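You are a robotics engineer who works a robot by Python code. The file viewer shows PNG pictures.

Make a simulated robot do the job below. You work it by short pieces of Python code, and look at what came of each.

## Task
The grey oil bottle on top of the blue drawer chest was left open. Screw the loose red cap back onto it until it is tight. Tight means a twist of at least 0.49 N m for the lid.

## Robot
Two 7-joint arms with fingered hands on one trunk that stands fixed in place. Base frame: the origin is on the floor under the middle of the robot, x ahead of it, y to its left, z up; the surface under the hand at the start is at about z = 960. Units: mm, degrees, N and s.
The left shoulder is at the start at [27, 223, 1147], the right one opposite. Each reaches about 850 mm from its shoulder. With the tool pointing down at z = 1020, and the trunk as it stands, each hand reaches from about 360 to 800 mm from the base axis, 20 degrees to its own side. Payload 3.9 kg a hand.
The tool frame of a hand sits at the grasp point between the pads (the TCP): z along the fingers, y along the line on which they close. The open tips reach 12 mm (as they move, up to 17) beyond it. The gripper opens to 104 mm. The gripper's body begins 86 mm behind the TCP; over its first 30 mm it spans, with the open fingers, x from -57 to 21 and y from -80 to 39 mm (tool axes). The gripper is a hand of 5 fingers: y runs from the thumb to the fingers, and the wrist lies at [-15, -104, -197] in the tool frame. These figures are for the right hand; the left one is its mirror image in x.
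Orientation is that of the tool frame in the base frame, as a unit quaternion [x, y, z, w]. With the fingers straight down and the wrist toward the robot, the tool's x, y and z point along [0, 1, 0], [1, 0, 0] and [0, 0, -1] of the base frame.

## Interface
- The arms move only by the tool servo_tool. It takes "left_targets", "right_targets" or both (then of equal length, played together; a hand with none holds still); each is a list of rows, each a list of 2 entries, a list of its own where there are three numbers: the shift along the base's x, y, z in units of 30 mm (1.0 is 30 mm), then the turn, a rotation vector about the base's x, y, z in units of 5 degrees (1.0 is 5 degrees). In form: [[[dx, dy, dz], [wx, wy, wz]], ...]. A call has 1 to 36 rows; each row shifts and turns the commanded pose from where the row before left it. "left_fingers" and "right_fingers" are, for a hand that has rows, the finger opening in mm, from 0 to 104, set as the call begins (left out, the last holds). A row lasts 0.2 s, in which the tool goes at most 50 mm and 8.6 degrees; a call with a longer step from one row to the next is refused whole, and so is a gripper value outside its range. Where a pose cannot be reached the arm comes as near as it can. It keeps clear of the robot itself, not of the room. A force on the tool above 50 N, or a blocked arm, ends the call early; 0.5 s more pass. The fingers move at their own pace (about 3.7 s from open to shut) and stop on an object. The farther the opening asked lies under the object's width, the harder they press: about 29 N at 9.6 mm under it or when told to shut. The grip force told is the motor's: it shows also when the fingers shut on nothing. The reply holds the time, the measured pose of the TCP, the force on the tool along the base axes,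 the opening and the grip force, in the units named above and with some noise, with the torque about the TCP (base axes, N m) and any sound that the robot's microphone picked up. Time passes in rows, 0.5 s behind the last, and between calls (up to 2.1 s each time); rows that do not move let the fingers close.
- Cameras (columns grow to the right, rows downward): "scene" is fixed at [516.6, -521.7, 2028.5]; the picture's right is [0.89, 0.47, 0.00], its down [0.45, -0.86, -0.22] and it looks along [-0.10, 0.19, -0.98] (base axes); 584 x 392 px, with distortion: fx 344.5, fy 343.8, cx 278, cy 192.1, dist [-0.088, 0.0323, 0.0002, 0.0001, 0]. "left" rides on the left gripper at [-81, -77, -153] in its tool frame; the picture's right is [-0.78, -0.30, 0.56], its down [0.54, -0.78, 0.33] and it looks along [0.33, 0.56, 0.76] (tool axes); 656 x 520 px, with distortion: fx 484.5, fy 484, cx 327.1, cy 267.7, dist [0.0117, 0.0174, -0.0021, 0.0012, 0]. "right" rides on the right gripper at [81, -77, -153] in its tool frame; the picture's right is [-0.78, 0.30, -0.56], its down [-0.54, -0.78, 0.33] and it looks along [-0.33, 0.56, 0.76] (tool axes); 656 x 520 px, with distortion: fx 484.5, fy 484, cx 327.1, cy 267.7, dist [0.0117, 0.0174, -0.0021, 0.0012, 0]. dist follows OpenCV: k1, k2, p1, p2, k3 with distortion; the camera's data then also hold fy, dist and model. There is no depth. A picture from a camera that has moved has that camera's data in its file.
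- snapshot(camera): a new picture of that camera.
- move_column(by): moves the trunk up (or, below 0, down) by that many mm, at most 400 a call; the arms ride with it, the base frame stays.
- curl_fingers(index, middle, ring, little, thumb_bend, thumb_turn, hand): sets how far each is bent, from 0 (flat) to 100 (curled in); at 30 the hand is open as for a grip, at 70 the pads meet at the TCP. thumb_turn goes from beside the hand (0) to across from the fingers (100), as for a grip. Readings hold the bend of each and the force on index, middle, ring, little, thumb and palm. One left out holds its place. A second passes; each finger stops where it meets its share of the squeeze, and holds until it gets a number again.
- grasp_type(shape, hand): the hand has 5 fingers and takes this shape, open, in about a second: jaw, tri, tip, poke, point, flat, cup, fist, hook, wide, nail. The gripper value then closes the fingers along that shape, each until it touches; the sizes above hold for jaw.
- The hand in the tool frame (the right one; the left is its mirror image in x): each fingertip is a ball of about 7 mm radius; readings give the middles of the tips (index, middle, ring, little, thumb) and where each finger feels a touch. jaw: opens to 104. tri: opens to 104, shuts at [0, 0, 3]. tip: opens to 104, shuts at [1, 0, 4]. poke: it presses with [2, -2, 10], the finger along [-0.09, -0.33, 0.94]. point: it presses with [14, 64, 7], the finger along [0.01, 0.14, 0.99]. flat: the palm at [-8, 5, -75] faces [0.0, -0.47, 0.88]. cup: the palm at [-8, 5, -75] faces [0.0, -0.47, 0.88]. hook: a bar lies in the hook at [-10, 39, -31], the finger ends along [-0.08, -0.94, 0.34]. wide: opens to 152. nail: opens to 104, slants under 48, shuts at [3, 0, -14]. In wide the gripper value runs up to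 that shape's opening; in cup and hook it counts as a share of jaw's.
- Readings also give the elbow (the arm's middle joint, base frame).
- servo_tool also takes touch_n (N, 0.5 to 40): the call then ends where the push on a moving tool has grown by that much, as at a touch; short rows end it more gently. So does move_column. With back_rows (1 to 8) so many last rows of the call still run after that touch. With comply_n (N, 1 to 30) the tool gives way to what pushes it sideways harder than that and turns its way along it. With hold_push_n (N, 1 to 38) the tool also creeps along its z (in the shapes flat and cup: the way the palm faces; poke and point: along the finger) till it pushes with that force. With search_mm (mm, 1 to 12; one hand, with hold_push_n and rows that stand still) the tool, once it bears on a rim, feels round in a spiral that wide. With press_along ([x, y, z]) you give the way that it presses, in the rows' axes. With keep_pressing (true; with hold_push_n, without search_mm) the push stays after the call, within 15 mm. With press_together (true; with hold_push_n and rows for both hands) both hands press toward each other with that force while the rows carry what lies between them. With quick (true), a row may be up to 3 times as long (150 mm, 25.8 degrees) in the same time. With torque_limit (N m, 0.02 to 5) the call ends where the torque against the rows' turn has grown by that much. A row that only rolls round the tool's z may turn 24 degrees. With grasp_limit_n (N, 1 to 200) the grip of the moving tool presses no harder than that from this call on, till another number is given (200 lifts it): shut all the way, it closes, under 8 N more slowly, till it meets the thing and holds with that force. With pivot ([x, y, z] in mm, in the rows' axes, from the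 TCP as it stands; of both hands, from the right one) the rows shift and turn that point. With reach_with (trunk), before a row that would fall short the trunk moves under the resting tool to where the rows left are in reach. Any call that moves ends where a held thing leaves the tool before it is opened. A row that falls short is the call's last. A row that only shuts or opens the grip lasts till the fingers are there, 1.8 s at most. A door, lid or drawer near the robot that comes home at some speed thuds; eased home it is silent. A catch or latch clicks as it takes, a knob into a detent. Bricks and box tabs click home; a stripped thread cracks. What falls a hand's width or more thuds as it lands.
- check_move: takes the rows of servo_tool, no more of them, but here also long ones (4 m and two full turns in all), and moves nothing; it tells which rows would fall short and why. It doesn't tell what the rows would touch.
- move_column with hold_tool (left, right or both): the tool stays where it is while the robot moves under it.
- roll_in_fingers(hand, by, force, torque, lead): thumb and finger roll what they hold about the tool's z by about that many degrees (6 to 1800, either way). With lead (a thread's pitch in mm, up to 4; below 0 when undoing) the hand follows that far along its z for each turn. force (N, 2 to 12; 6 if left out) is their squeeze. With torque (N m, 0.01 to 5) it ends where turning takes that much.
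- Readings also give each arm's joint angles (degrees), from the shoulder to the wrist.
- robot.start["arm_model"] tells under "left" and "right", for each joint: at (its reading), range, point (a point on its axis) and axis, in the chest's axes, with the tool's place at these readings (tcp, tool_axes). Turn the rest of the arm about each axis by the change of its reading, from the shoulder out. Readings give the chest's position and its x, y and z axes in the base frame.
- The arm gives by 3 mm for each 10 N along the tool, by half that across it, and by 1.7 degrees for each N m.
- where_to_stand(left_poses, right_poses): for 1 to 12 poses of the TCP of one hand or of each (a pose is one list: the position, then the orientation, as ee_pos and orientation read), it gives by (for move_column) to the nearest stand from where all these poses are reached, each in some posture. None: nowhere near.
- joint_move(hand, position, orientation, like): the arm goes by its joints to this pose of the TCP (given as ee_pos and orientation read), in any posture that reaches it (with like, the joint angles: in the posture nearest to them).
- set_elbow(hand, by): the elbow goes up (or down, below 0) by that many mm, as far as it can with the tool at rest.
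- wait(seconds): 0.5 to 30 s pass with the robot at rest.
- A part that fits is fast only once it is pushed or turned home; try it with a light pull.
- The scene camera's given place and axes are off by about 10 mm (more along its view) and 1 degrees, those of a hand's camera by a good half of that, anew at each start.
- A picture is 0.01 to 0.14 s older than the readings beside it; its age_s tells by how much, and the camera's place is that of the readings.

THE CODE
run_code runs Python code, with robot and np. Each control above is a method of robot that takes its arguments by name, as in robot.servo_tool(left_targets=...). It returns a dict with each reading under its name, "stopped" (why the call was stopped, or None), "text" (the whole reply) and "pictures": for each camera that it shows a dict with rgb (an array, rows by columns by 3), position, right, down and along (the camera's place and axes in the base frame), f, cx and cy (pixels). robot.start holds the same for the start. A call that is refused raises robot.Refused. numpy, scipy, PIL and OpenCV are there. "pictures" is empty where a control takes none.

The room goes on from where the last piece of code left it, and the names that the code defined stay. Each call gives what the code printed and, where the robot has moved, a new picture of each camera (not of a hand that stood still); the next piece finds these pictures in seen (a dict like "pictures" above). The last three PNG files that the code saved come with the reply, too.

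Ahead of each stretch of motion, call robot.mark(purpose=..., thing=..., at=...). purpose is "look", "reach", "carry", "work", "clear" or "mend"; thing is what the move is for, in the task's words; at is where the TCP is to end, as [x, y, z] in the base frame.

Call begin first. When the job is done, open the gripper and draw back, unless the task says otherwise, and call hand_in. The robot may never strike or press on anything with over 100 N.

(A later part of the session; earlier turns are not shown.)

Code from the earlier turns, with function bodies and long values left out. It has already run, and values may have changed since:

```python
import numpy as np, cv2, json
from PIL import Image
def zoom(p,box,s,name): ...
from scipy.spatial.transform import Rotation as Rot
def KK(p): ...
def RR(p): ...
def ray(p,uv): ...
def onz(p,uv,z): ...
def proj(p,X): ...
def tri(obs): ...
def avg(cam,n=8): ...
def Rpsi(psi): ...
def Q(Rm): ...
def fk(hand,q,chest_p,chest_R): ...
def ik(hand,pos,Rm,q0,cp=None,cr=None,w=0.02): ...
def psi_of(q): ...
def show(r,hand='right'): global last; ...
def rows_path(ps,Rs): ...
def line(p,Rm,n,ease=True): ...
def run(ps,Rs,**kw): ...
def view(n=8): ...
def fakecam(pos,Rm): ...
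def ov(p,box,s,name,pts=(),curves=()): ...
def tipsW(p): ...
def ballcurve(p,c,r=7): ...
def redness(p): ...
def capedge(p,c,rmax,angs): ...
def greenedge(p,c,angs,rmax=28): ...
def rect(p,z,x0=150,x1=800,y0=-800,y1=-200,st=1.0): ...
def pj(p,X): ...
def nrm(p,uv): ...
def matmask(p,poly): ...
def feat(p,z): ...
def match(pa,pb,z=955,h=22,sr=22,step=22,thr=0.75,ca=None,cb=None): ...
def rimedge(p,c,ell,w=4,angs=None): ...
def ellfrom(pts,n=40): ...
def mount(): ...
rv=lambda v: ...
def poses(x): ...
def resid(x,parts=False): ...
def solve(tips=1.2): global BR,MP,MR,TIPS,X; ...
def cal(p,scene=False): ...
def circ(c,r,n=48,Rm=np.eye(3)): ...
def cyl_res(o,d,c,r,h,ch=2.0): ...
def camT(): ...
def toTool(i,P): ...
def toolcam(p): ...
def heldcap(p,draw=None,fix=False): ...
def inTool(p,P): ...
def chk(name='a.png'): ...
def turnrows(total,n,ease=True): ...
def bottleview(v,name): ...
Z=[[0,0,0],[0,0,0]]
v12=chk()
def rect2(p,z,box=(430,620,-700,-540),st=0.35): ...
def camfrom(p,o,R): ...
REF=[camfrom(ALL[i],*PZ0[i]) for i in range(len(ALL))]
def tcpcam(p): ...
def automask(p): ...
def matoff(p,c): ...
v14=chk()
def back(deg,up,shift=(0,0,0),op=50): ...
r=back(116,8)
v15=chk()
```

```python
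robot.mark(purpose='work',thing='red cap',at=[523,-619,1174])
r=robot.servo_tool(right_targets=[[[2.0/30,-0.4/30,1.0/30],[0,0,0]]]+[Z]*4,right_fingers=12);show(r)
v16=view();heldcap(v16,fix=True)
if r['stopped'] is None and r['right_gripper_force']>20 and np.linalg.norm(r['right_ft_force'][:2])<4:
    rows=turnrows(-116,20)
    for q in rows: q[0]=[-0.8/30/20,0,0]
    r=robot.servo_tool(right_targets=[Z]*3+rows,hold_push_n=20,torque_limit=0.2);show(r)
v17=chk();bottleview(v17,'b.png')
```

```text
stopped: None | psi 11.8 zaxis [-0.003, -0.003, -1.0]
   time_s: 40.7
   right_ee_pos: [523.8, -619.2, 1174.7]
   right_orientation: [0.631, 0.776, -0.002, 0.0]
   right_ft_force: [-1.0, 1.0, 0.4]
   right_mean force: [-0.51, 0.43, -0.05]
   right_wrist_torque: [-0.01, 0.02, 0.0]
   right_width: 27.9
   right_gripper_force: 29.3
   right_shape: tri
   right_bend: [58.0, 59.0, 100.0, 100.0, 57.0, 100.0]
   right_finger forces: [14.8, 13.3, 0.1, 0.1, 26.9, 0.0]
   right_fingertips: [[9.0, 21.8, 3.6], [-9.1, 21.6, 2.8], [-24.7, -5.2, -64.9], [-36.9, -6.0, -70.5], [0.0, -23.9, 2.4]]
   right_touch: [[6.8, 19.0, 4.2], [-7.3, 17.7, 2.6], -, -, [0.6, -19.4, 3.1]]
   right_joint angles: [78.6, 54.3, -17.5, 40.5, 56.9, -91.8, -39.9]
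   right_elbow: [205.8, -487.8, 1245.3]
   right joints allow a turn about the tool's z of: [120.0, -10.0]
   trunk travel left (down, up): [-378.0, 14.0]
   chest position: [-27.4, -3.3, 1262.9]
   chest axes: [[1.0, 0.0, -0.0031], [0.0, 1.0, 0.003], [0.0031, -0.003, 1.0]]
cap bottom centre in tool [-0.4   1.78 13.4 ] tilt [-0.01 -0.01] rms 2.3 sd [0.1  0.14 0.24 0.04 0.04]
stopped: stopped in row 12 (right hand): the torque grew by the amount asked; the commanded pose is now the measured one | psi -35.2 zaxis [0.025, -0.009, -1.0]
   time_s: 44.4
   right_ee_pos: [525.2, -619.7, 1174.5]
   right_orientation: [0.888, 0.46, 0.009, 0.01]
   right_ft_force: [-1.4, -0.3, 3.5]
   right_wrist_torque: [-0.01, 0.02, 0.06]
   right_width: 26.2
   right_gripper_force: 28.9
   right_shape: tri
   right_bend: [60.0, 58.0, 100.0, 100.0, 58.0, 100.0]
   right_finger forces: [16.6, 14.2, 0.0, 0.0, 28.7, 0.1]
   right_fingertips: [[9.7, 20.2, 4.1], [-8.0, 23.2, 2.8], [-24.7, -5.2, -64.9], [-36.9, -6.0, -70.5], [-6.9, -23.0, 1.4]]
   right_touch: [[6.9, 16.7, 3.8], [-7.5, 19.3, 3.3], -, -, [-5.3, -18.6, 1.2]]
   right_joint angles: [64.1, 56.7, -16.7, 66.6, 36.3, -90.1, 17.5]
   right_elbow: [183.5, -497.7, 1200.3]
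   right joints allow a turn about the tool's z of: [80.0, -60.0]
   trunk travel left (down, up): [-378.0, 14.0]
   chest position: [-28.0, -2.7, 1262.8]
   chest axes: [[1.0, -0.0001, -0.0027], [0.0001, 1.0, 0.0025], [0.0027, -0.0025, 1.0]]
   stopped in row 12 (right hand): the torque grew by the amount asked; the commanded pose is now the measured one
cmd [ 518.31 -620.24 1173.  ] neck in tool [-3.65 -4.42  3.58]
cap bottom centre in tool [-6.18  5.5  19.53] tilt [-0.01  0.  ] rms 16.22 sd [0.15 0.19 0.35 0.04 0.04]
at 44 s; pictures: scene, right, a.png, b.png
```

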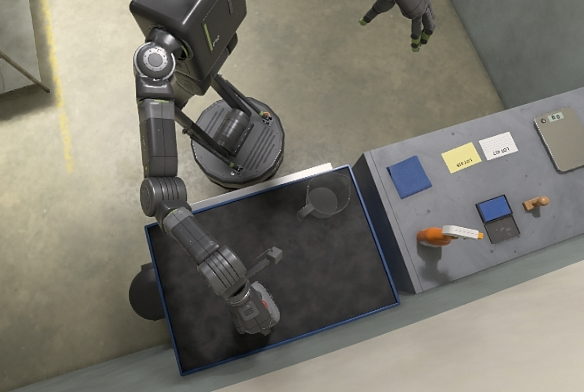

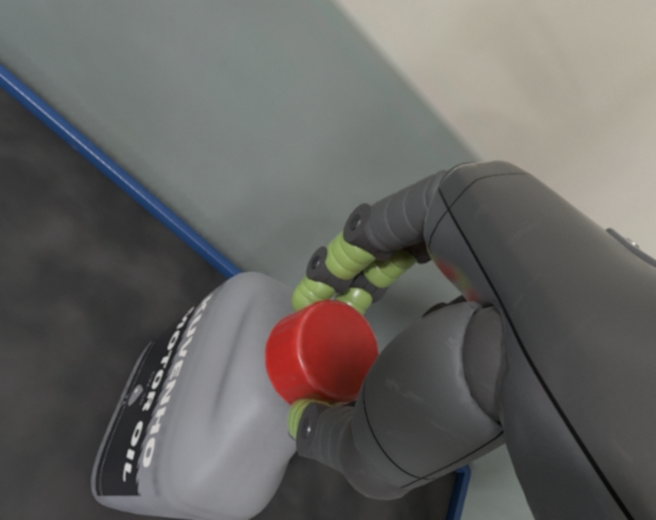

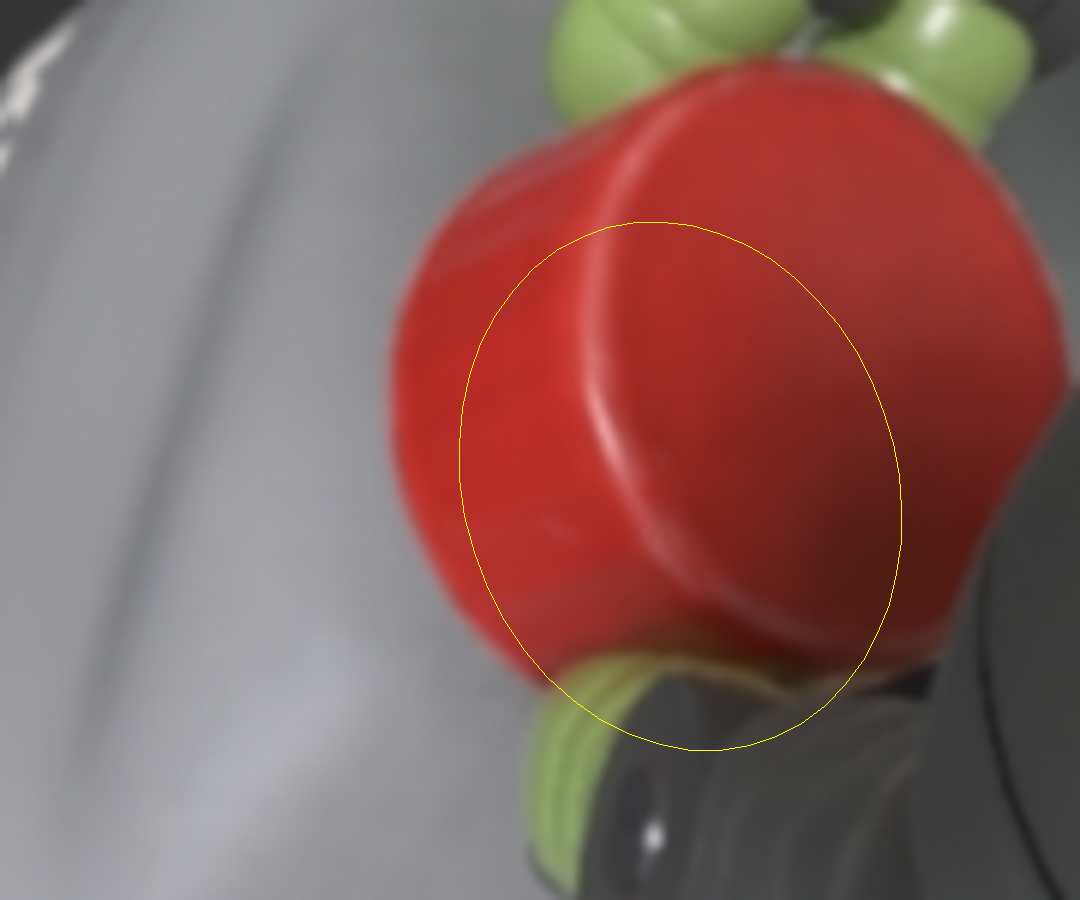

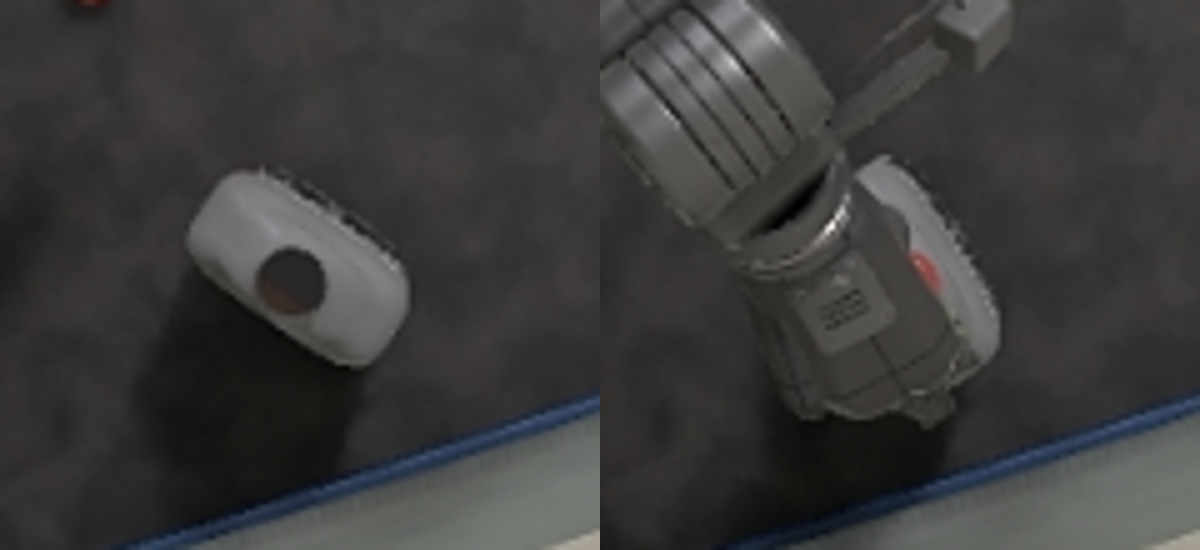

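```python
Image.fromarray(np.vstack([np.hstack([rect2(c,1065) for c in (REF[2],cal(v17))]),np.hstack([rect2(c,1110) for c in (REF[0],cal(avg('scene',6),True))])])).save('a.png')
Image.fromarray(np.clip(np.hstack([rect(c,1110,400,700,-450,-150,0.5) for c in (REF[0],REF[1])]).astype(float)*1.8,0,255).astype(np.uint8)).save('b.png')
print('rim inner corners',[onz(REF[0],uv,965).round(0).tolist() for uv in [(148.5,228.5),(347,168)]])
print('jug handle tip',tri([(REF[0],(298.5,214)),(REF[1],(212,225))]))
def RL(yaw,pitch=0):
    z=np.array([np.cos(np.radians(yaw)),np.sin(np.radians(yaw)),0]);x=np.array([0,0,-1.]);y=np.cross(z,x)
    return Rot.from_rotvec(y*np.radians(pitch)).as_matrix()@np.array([x,y,z]).T
print(RL(-90,20))
def rowto(p0,Ra,p1,Rb): return [((np.array(p1)-p0)/30).tolist(),(np.degrees(Rot.from_matrix(Rb@Ra.T).as_rotvec())/5).tolist()]
lp=np.array(last['left_ee_pos']);lR=Rot.from_quat(last['left_orientation']).as_matrix();print(lp,last['left_joint angles'])
for yaw in (-70,-80,-90,-100):
  for pitch in (0,20):
    Rm=RL(yaw,pitch);g=np.array([370,-460,1060.])-15*Rm[:,2]
    t=robot.check_move(left_targets=[rowto(lp,lR,g-100*Rm[:,2],Rm),rowto(g-100*Rm[:,2],Rm,g,Rm)])['text']
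    print(yaw,pitch,t.split('left fingertips')[0].strip())
rp=np.array(last['right_ee_pos']);rR=Rot.from_quat(last['right_orientation']).as_matrix()
print(robot.check_move(right_targets=[rowto(rp,rR,[370,-460,1175],Rpsi(-90))]+[[[0,0,0],[0,0,-2]]]*6)['text'])
```

```text
rim inner corners [[108.0, -600.0, 965.0], [574.0, -135.0, 965.0]]
jug handle tip (array([ 504.97, -360.39, 1092.36]), [3.0, 3.0])
[[-0.    1.    0.  ]
 [ 0.34  0.   -0.94]
 [-0.94 -0.   -0.34]]
[ 505.7   -6.  1437.7] [115.2, -2.3, -47.8, 55.0, 52.7, -115.2, 44.2]
-70 0 left hand would fall short: row 1, 2 (row 1: the arm would meet the robot's body; short by 25.0 mm and 4.0 degrees; no clear posture reaches the last pose from here; with reach_with the robot looks for a place from which the rows are in reach)
-70 20 left hand would fall short: row 1, 2 (row 1: the arm would meet the robot's body; short by 19.0 mm and 3.0 degrees; no clear posture reaches the last pose from here; with reach_with the robot looks for a place from which the rows are in reach)
-80 0 left hand would fall short: row 2 (row 2: the arm would meet the robot's body; short by 87.0 mm and 0.0 degrees; no clear posture reaches the last pose from here; with reach_with the robot looks for a place from which the rows are in reach)
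-80 20 left hand would fall short: row 2 (row 2: joint 2 at its end (1 is at the shoulder); short by 62.0 mm and 0.0 degrees; no clear posture reaches the last pose from here; with reach_with the robot looks for a place from which the rows are in reach)
-90 0 left hand would fall short: row 2 (row 2: the arm would meet the robot's body; short by 68.0 mm and 0.0 degrees; no clear posture reaches the last pose from here; with reach_with the robot looks for a place from which the rows are in reach)
-90 20 left hand would fall short: row 2 (row 2: joint 2 at its end (1 is at the shoulder); short by 33.0 mm and 0.0 degrees; no clear posture reaches the last pose from here; with reach_with the robot looks for a place from which the rows are in reach)
-100 0 left hand would fall short: row 2 (row 2: the arm would meet the robot's body; short by 56.0 mm and 0.0 degrees; no clear posture reaches the last pose from here; with reach_with the robot looks for a place from which the rows are in reach)
-100 20 left hand would fall short: row 2 (row 2: the arm would meet the robot's body; short by 25.0 mm and 0.0 degrees; no clear posture reaches the last pose from here; with reach_with the robot looks for a place from which the rows are in reach)
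every row is in reach
right fingertips at the last pose, as now bent (base frame): [[357.0, -478.0, 1167.0], [346.0, -464.0, 1168.0], [361.0, -436.0, 1236.0], [356.0, -425.0, 1241.0], [386.0, -442.0, 1169.0]]
at 44 s; pictures: scene, a.png, b.png
```

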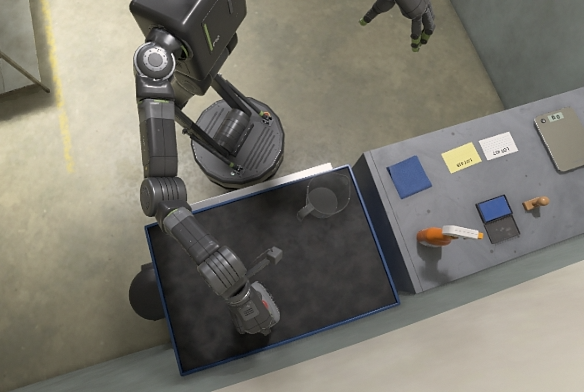

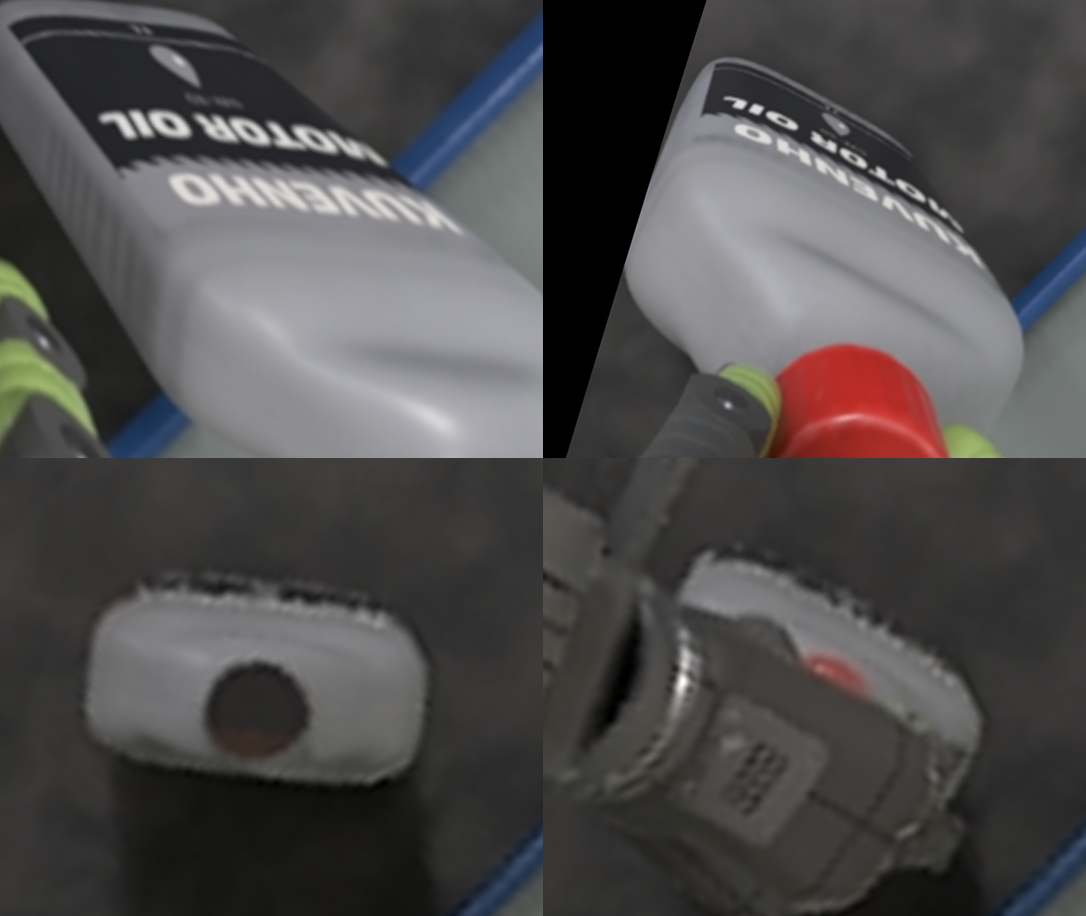

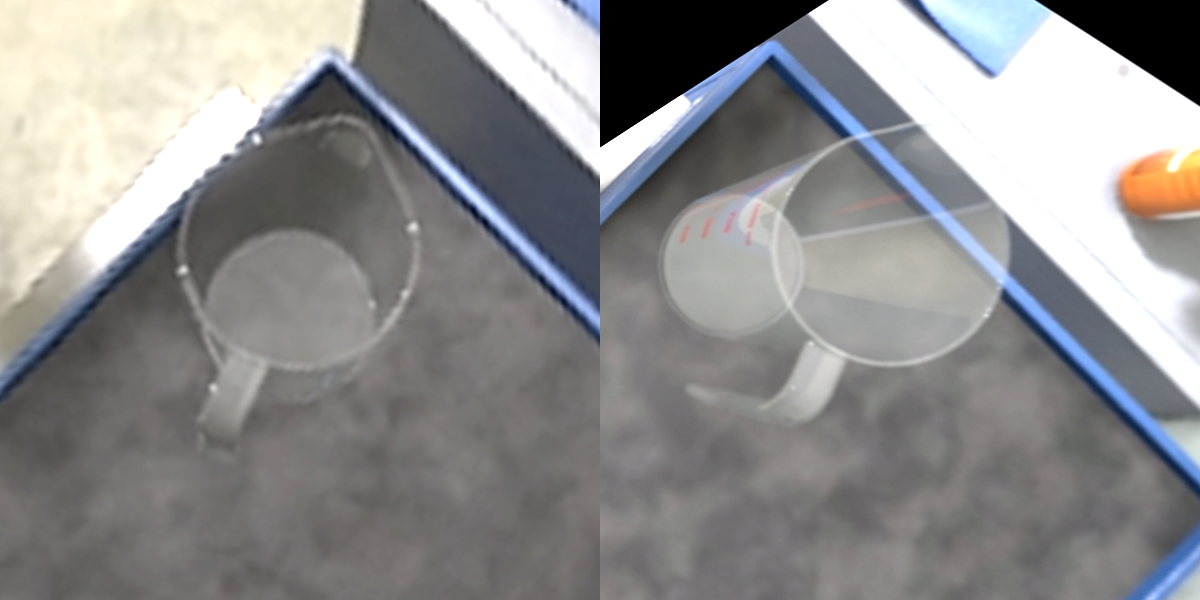

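```python
for b in ([372,-432],[382,-425]):
 for yaw in (-90,-100,-110):
  for pitch in (20,30):
    Rm=RL(yaw,pitch);a=RL(yaw)[:,2];g=np.array(b+[1080.])-17*a
    t=robot.check_move(left_targets=[rowto(lp,lR,g-80*Rm[:,2],Rm),rowto(g-80*Rm[:,2],Rm,g,Rm),rowto(g,Rm,g+12*a,Rm),rowto(g,Rm,g+12*a,Rm),rowto(g,Rm,g+12*a,Rm)])['text']
    print(b,yaw,pitch,t.split('left fingertips')[0].strip()[:150])
print(robot.check_move(right_targets=[rowto(rp,rR,[380,-430,1175],Rpsi(-100))]+[[[0,0,0],[0,0,-2]]]*8)['text'])
```

```text
[372, -432] -90 20 left hand would fall short: row 2, 3, 4, 5 (row 2: the arm would meet the robot's body; short by 6.0 mm and 0.0 degrees; no clear posture reaches the 
[372, -432] -90 30 left hand would fall short: row 2, 3, 4, 5 (row 2: joint 2 at its end (1 is at the shoulder); short by 10.0 mm and 0.0 degrees; no clear posture reach
[372, -432] -100 20 left hand would fall short: row 4, 5 (row 4: joint 2 at its end (1 is at the shoulder); short by 12.0 mm and 0.0 degrees; no clear posture reaches the
[372, -432] -100 30 left hand would fall short: row 3, 4, 5 (row 3: the arm would meet the robot's body; short by 5.0 mm and 0.0 degrees; no clear posture reaches the las
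[372, -432] -110 20 left hand would fall short: row 4, 5 (row 4: the arm would meet the robot's body; short by 7.0 mm and 0.0 degrees; no clear posture reaches the last p
[372, -432] -110 30 left hand would fall short: row 4, 5 (row 4: joint 2 at its end (1 is at the shoulder); short by 7.0 mm and 0.0 degrees; no clear posture reaches the 
[382, -425] -90 20 left hand would fall short: row 3, 4, 5 (row 3: the arm would meet the robot's body; short by 12.0 mm and 0.0 degrees; no clear posture reaches the la
[382, -425] -90 30 left hand would fall short: row 3, 4, 5 (row 3: joint 2 at its end (1 is at the shoulder); short by 12.0 mm and 0.0 degrees; no clear posture reaches 
[382, -425] -100 20 left hand would fall short: row 4, 5 (row 4: the arm would meet the robot's body; short by 7.0 mm and 0.0 degrees; no clear posture reaches the last p
[382, -425] -100 30 left hand would fall short: row 4, 5 (row 4: joint 2 at its end (1 is at the shoulder); short by 10.0 mm and 0.0 degrees; no clear posture reaches the
[382, -425] -110 20 left hand would fall short: row 5 (row 5: joint 2 at its end (1 is at the shoulder); short by 11.0 mm and 0.0 degrees; the last pose is in reach with 
[382, -425] -110 30 left hand would fall short: row 5 (row 5: joint 2 at its end (1 is at the shoulder); short by 13.0 mm and 0.0 degrees; no clear posture reaches the la
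every row is in reach
right fingertips at the last pose, as now bent (base frame): [[359.0, -439.0, 1167.0], [357.0, -422.0, 1168.0], [384.0, -405.0, 1236.0], [385.0, -393.0, 1241.0], [403.0, -423.0, 1169.0]]
at 44 s; pictures: scene
```

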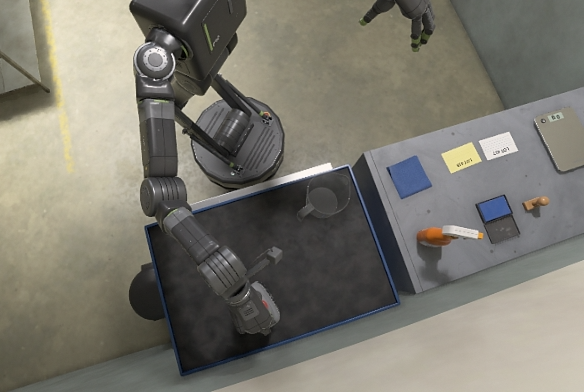

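```python
robot.mark(purpose='carry',thing='grey oil bottle',at=[380,-428,1175])
r=robot.servo_tool(right_targets=[[[0,0,d/30],[0,0,0]] for d in (4,7,9,8)]);show(r)
v18=view();bottleview(v18,'b.png')
```

```text
stopped: None | psi -35.5 zaxis [0.022, -0.007, -1.0]
   time_s: 45.7
   right_ee_pos: [524.3, -620.0, 1199.2]
   right_orientation: [0.889, 0.458, 0.008, 0.008]
   right_ft_force: [1.2, -0.4, -8.9]
   right_wrist_torque: [0.05, -0.01, 0.03]
   right_width: 25.8
   right_gripper_force: 28.4
   right_shape: tri
   right_bend: [60.0, 57.0, 100.0, 100.0, 58.0, 100.0]
   right_finger forces: [13.9, 14.4, 0.0, 0.0, 26.1, 0.0]
   right_fingertips: [[9.7, 20.2, 4.1], [-7.0, 23.7, 4.3], [-24.7, -5.2, -64.9], [-36.9, -6.0, -70.5], [-10.4, -22.3, 0.9]]
   right_touch: [[5.7, 17.4, 5.0], [-7.0, 20.3, 4.7], -, -, [-9.0, -17.9, 0.5]]
   right_joint angles: [69.0, 55.9, -17.9, 65.3, 35.0, -93.1, 16.4]
   right_elbow: [194.5, -490.7, 1211.7]
   right joints allow a turn about the tool's z of: [80.0, -60.0]
   trunk travel left (down, up): [-378.0, 14.0]
   chest position: [-25.9, -3.9, 1263.7]
   chest axes: [[1.0, 0.0, -0.0038], [0.0, 1.0, 0.0034], [0.0038, -0.0034, 1.0]]
at 46 s; pictures: scene, right, b.png
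```

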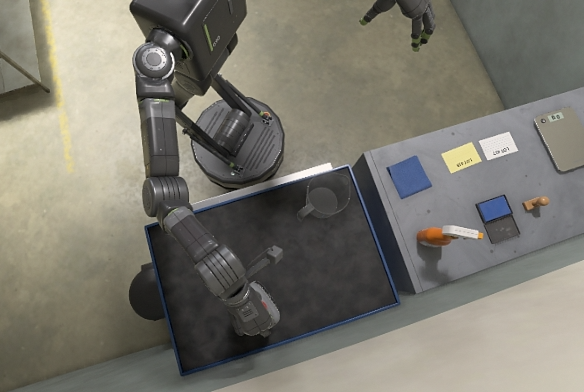

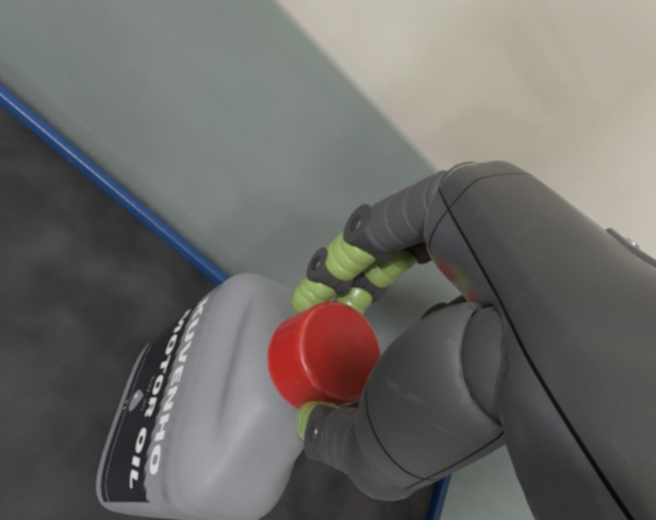

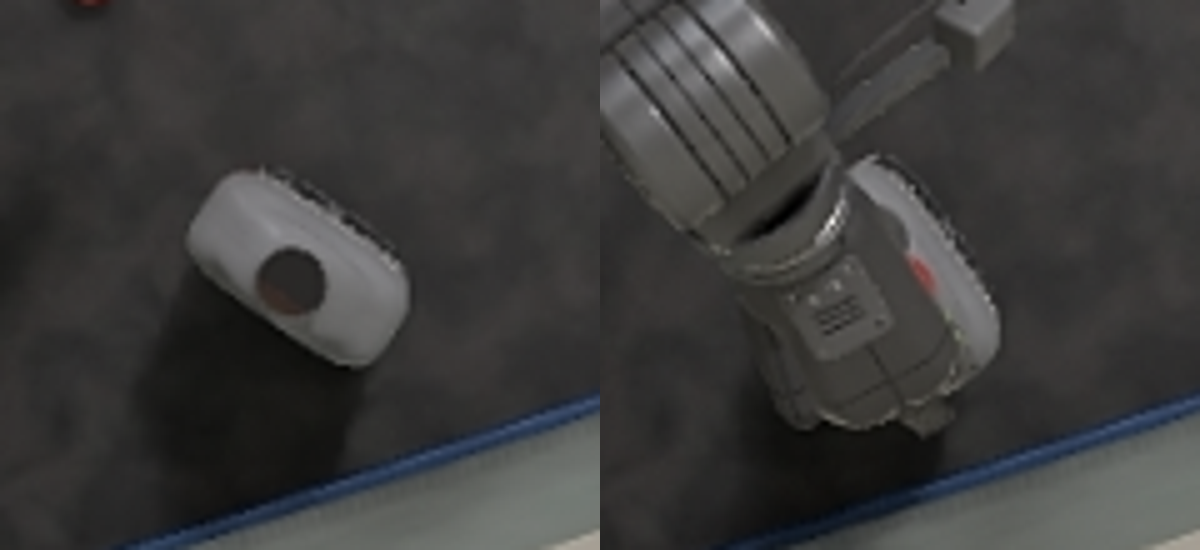

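```python
show(robot.wait(seconds=0.5))
v19=view()
a=v18['rgb'][260:520,80:420];b=v19['rgb'][260:520,80:420]
Image.fromarray(np.hstack([a,b,np.clip(128+3*(a.astype(int)-b),0,255).astype(np.uint8)])).resize((1530,390),Image.BICUBIC).save('a.png')
```

```text
stopped: None | psi -35.5 zaxis [0.021, -0.01, -1.0]
   time_s: 46.2
   right_ee_pos: [524.3, -619.7, 1199.2]
   right_orientation: [0.889, 0.458, 0.007, 0.009]
   right_ft_force: [-0.7, -1.7, -8.2]
   right_mean force: [-0.36, 0.23, -8.83]
   right_wrist_torque: [0.0, 0.0, 0.01]
   right_width: 25.8
   right_gripper_force: 29.0
   right_shape: tri
   right_bend: [60.0, 57.0, 100.0, 100.0, 58.0, 100.0]
   right_finger forces: [13.9, 14.2, 0.1, 0.0, 26.1, 0.0]
   right_fingertips: [[9.7, 20.2, 4.1], [-7.0, 23.7, 4.3], [-24.7, -5.2, -64.9], [-36.9, -6.0, -70.5], [-10.4, -22.3, 0.9]]
   right_touch: [[6.2, 16.6, 4.2], [-7.2, 20.0, 3.9], -, -, [-9.8, -17.8, 1.3]]
   right_joint angles: [69.0, 55.9, -17.8, 65.4, 35.0, -93.2, 16.4]
   right_elbow: [194.5, -490.7, 1211.7]
   trunk travel left (down, up): [-378.0, 14.0]
   chest position: [-26.0, -4.0, 1263.7]
   chest axes: [[1.0, 0.0, -0.0037], [0.0, 1.0, 0.0034], [0.0037, -0.0034, 1.0]]
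at 46 s; pictures: scene, a.png
```

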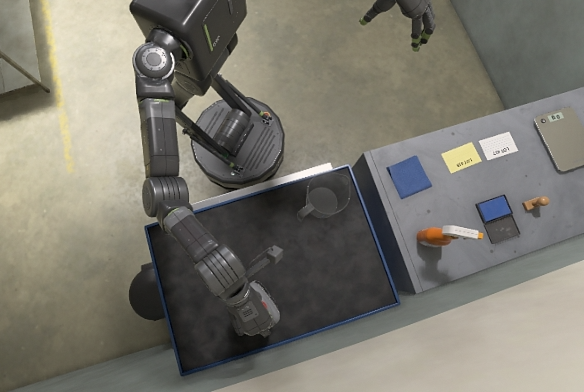

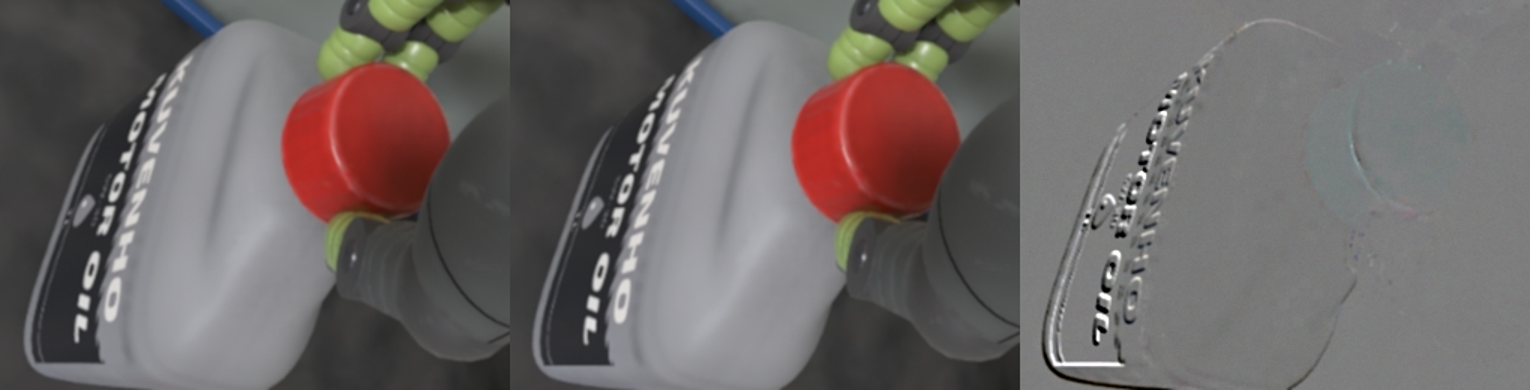

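```python
def mkrows(p0,Ra,ps,Rs):
    out=[]
    for p,Rm in zip(ps,Rs): out.append(rowto(p0,Ra,p,Rm));p0=np.array(p);Ra=Rm
    return out
n=20;t=np.arange(1,n+1)/n;t=3*t*t-2*t**3
rp=np.array(last['right_ee_pos']);lp=np.array(last['left_ee_pos']);lR=Rot.from_quat(last['left_orientation']).as_matrix()
d=np.array([380,-431,1197.])-rp
rrows=[[(d*k/30).tolist(),[0,0,-76*k/5]] for k in np.diff(np.r_[0,t])]
RG=RL(-100,20);G=np.array([376,-429,1080.])-17*RL(-100)[:,2];PRE=G-110*RG[:,2]+[-18,0,0]
B=np.array([395,-190,1200.]);w=Rot.from_matrix(RG@lR.T).as_rotvec()
lps=[(1-s)**2*lp+2*s*(1-s)*B+s*s*PRE for s in t];lRs=[Rot.from_rotvec(w*s).as_matrix()@lR for s in t]
lrows=mkrows(lp,lR,lps,lRs)
box=np.array([[x,y,z] for x in(-24,58) for y in(-68,74) for z in(-60,11)])
print('jug clearance',min(np.hypot(max(0,np.hypot(*(q[:2]-[549,-272]))-60),max(0,q[2]-1110)) for p,Rm in zip(lps,lRs) for q in p+box@Rm.T),PRE,G)
ck=robot.check_move(left_targets=lrows,right_targets=rrows)['text'];print(ck)
if ck.startswith('every row'):
    robot.mark(purpose='carry',thing='grey oil bottle',at=[380,-431,1175])
    r=robot.servo_tool(left_targets=lrows,right_targets=rrows,left_fingers=96);show(r);show(r,'left')
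    v20=view();l20=avg('left');zoom(l20,(0,0,656,520),2,'a.png');zoom(avg('scene'),(130,60,410,340),4,'b.png')
```

```text
jug clearance 27.280610665640197 [ 378.9  -310.46 1117.62] [ 378.95 -412.26 1080.  ]
every row is in reach
left fingertips at the last pose, as now bent (base frame): [[432.0, -323.0, 1123.0], [434.0, -319.0, 1107.0], [437.0, -310.0, 1092.0], [438.0, -286.0, 1085.0], [318.0, -300.0, 1118.0]]
right fingertips at the last pose, as now bent (base frame): [[382.0, -452.0, 1193.0], [364.0, -450.0, 1193.0], [360.0, -415.0, 1261.0], [349.0, -410.0, 1266.0], [379.0, -406.0, 1195.0]]
stopped: None | psi -111.8 zaxis [-0.006, -0.023, -1.0]
   time_s: 51.6
   right_ee_pos: [380.9, -430.6, 1197.2]
   right_orientation: [0.982, -0.189, -0.001, 0.012]
   right_ft_force: [-0.2, -0.9, -8.7]
   right_wrist_torque: [-0.03, -0.01, 0.01]
   right_width: 24.7
   right_gripper_force: 29.2
   right_shape: tri
   right_bend: [60.0, 57.0, 100.0, 100.0, 58.0, 100.0]
   right_finger forces: [13.4, 14.3, 0.0, 0.0, 25.8, 0.1]
   right_fingertips: [[9.0, 18.7, 4.2], [-7.0, 23.7, 4.3], [-24.7, -5.2, -64.9], [-36.9, -6.0, -70.5], [-10.8, -22.8, 0.9]]
   right_touch: [[7.0, 16.1, 4.6], [-7.6, 18.4, 3.5], -, -, [-9.5, -18.5, 1.4]]
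   right_joint angles: [142.4, 53.6, -136.5, 102.8, 94.9, -115.6, 143.2]
   right_elbow: [146.4, -477.5, 1418.5]
   right joints allow a turn about the tool's z of: [30.0, -260.0]
   trunk travel left (down, up): [-378.0, 14.0]
   chest position: [-26.9, -3.4, 1262.6]
   chest axes: [[1.0, 0.0, -0.003], [0.0, 1.0, 0.0029], [0.003, -0.0029, 1.0]]
stopped: None | psi -9.7 zaxis [-0.159, -0.927, -0.341]
   time_s: 51.6
   left_ee_pos: [377.4, -308.8, 1117.6]
   left_orientation: [0.626, 0.528, -0.439, 0.37]
   left_ft_force: [-0.3, 0.2, -0.2]
   left_wrist_torque: [0.02, -0.01, 0.0]
   left_width: 94.3
   left_gripper_force: 0.1
   left_shape: jaw
   left_bend: [33.0, 33.0, 33.0, 34.0, 35.0, 98.0]
   left_finger forces: [0.0, 0.0, 0.1, 0.1, 0.0, 0.0]
   left_fingertips: [[-6.1, 55.4, 3.9], [11.3, 55.2, 4.3], [27.8, 56.4, 0.6], [43.5, 54.9, -17.5], [0.5, -55.2, 3.3]]
   left_joint angles: [60.2, -1.3, -78.0, 97.6, 14.8, -43.0, 124.2]
   left_elbow: [296.5, 194.7, 1105.0]
   left joints allow a turn about the tool's z of: [160.0, -100.0]
   trunk travel left (down, up): [-378.0, 14.0]
   chest position: [-26.9, -3.4, 1262.6]
   chest axes: [[1.0, 0.0, -0.003], [0.0, 1.0, 0.0029], [0.003, -0.0029, 1.0]]
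at 52 s; pictures: scene, right, left, a.png, b.png
```

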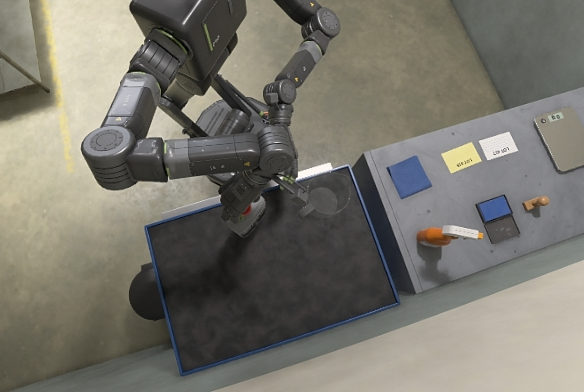

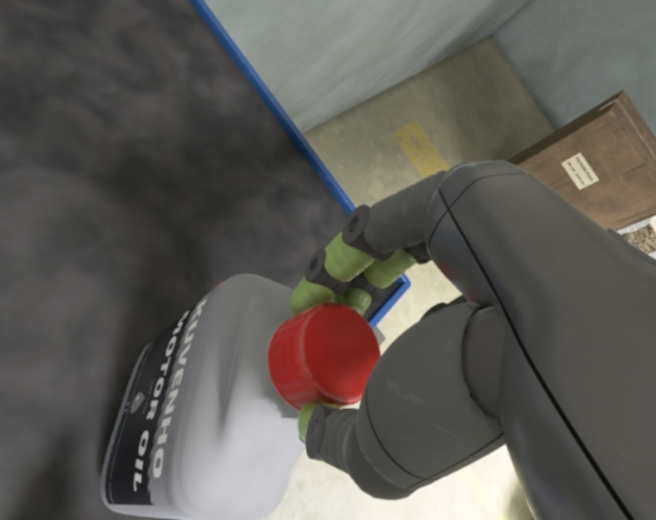

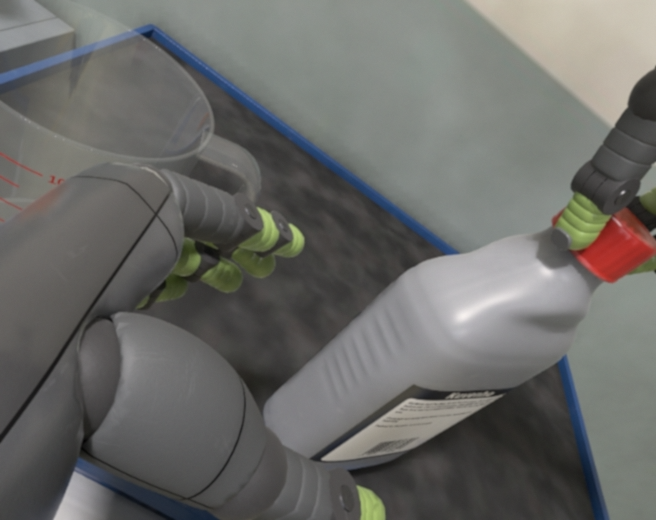

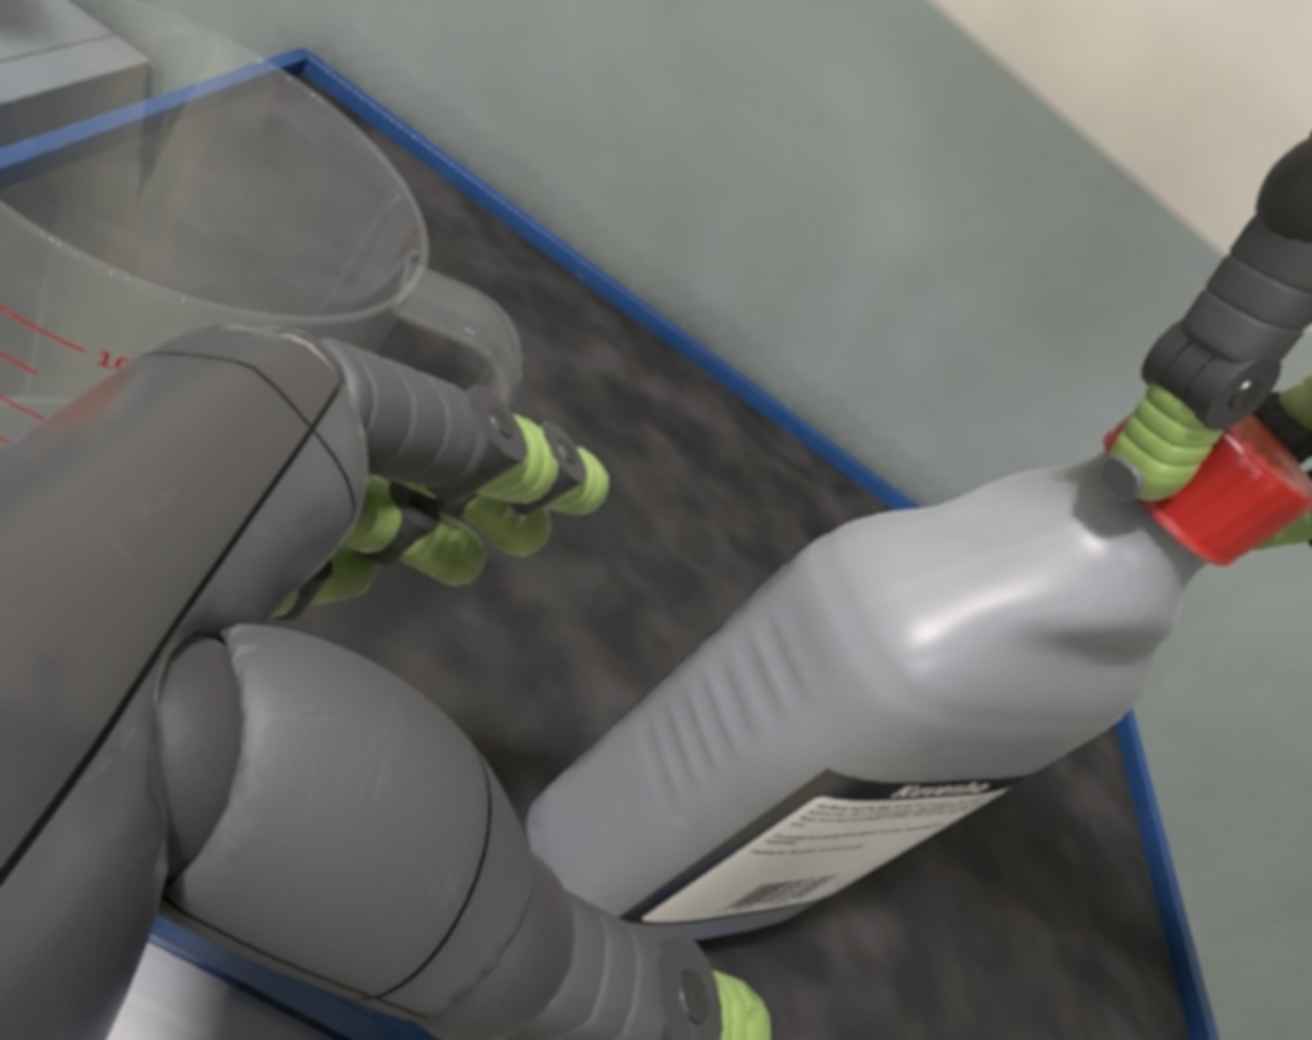

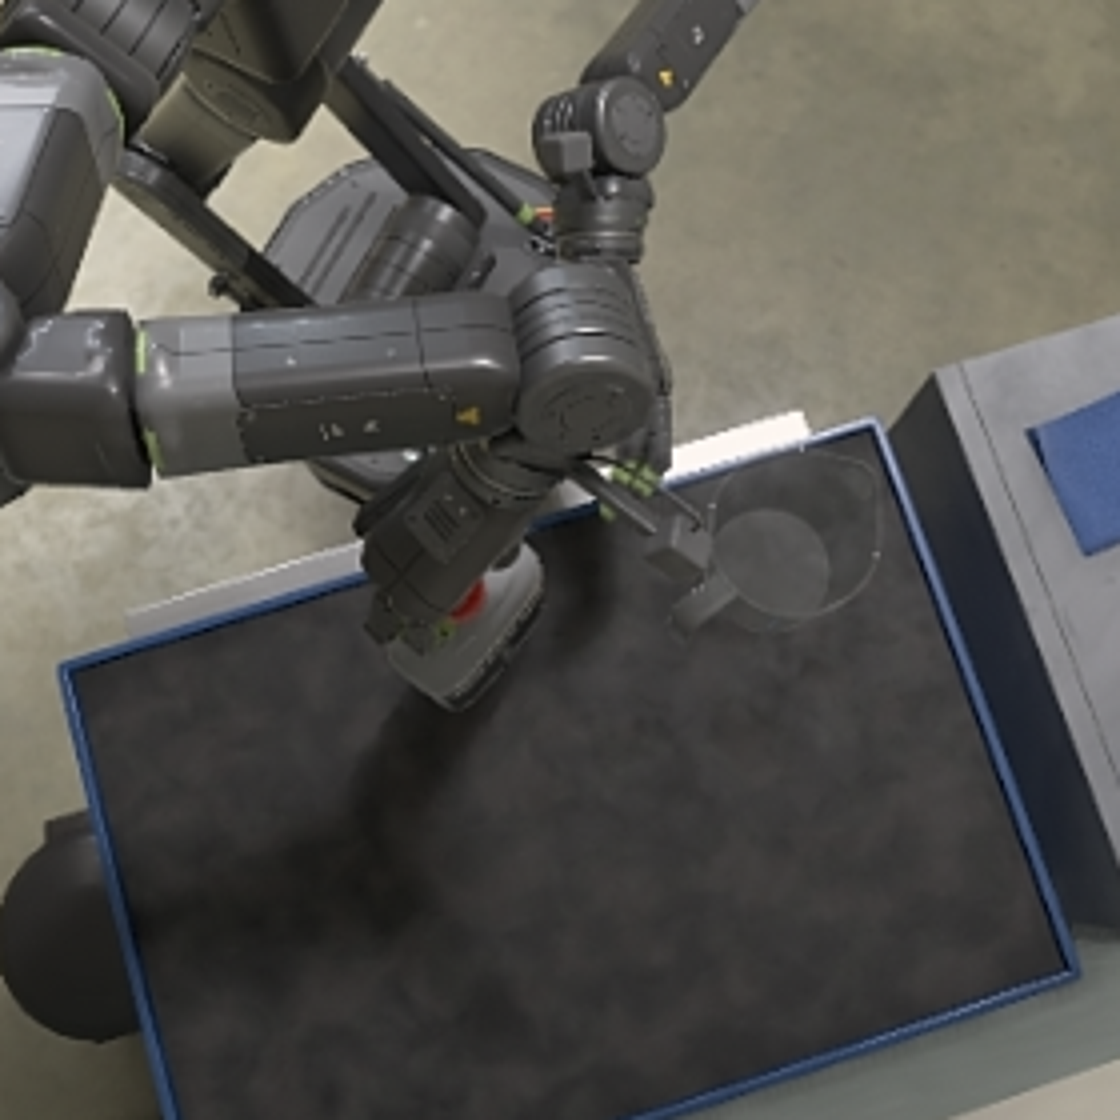

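```python
r=robot.servo_tool(right_targets=[[[0,0,-d/30],[0,0,0]] for d in (4,5,5,4,3,2,2,2,2,2,2)],touch_n=9);show(r)
v21=view();l21=avg('left');s21=avg('scene')
def outline(c,hd,z,L=59,W=31,rr=16):
    pts=[]
    for sx,sy,a0 in ((1,1,0),(-1,1,90),(-1,-1,180),(1,-1,270)):
        for a in np.radians(a0+np.arange(0,91,15)): pts.append([sx*(L-rr)+rr*np.cos(a),sy*(W-rr)+rr*np.sin(a),0])
    return np.array(pts)@rv([0,0,hd]).T+[c[0],c[1],z]
BC=(377,-429);HD=-100
ov(l21,(200,150,656,520),2,'a.png',curves=[pj(l21,outline(BC,HD,z)) for z in (959,1080,1110)]+[pj(l21,circ([BC[0],BC[1],1161],19.8))])
ov(v21,(50,230,420,520),3,'b.png',curves=[pj(cal(v21),outline(BC,HD,z)) for z in (959,1080,1110)]+[pj(cal(v21),circ([BC[0],BC[1],1161],19.8))])
ov(s21,(205,175,285,255),10,'c.png',curves=[pj(REF[0],outline(BC,HD,z)) for z in (959,1110)])
```

```text
stopped: stopped in row 10 (right hand): the force on the tool changed by as much as was asked; the commanded pose now lies on the row's line, as far along as the tool got | psi -111.7 zaxis [-0.007, -0.025, -1.0]
   time_s: 54.0
   right_ee_pos: [382.1, -430.7, 1174.7]
   right_orientation: [0.982, -0.188, -0.001, 0.013]
   right_ft_force: [-1.3, 0.7, -5.1]
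   right_wrist_torque: [-0.01, -0.02, -0.02]
   right_width: 24.5
   right_gripper_force: 28.6
   right_shape: tri
   right_bend: [61.0, 58.0, 100.0, 100.0, 58.0, 100.0]
   right_finger forces: [13.3, 14.6, 0.0, 0.1, 26.8, 0.0]
   right_fingertips: [[9.0, 18.7, 4.2], [-7.9, 23.1, 4.3], [-24.7, -5.2, -64.9], [-36.9, -6.0, -70.5], [-12.0, -22.1, 0.8]]
   right_touch: [[7.8, 16.1, 3.7], [-6.3, 18.6, 4.7], -, -, [-10.5, -16.7, 0.5]]
   right_joint angles: [139.9, 54.5, -136.7, 104.0, 93.5, -113.8, 144.9]
   right_elbow: [149.6, -481.8, 1407.1]
   right joints allow a turn about the tool's z of: [40.0, -280.0]
   trunk travel left (down, up): [-378.0, 14.0]
   chest position: [-27.1, -3.2, 1262.6]
   chest axes: [[1.0, 0.0, -0.0029], [0.0, 1.0, 0.0027], [0.0029, -0.0027, 1.0]]
   stopped in row 10 (right hand): the force on the tool changed by as much as was asked; the commanded pose now lies on the row's line, as far along as the tool got
at 54 s; pictures: scene, right, a.png, b.png, c.png
```

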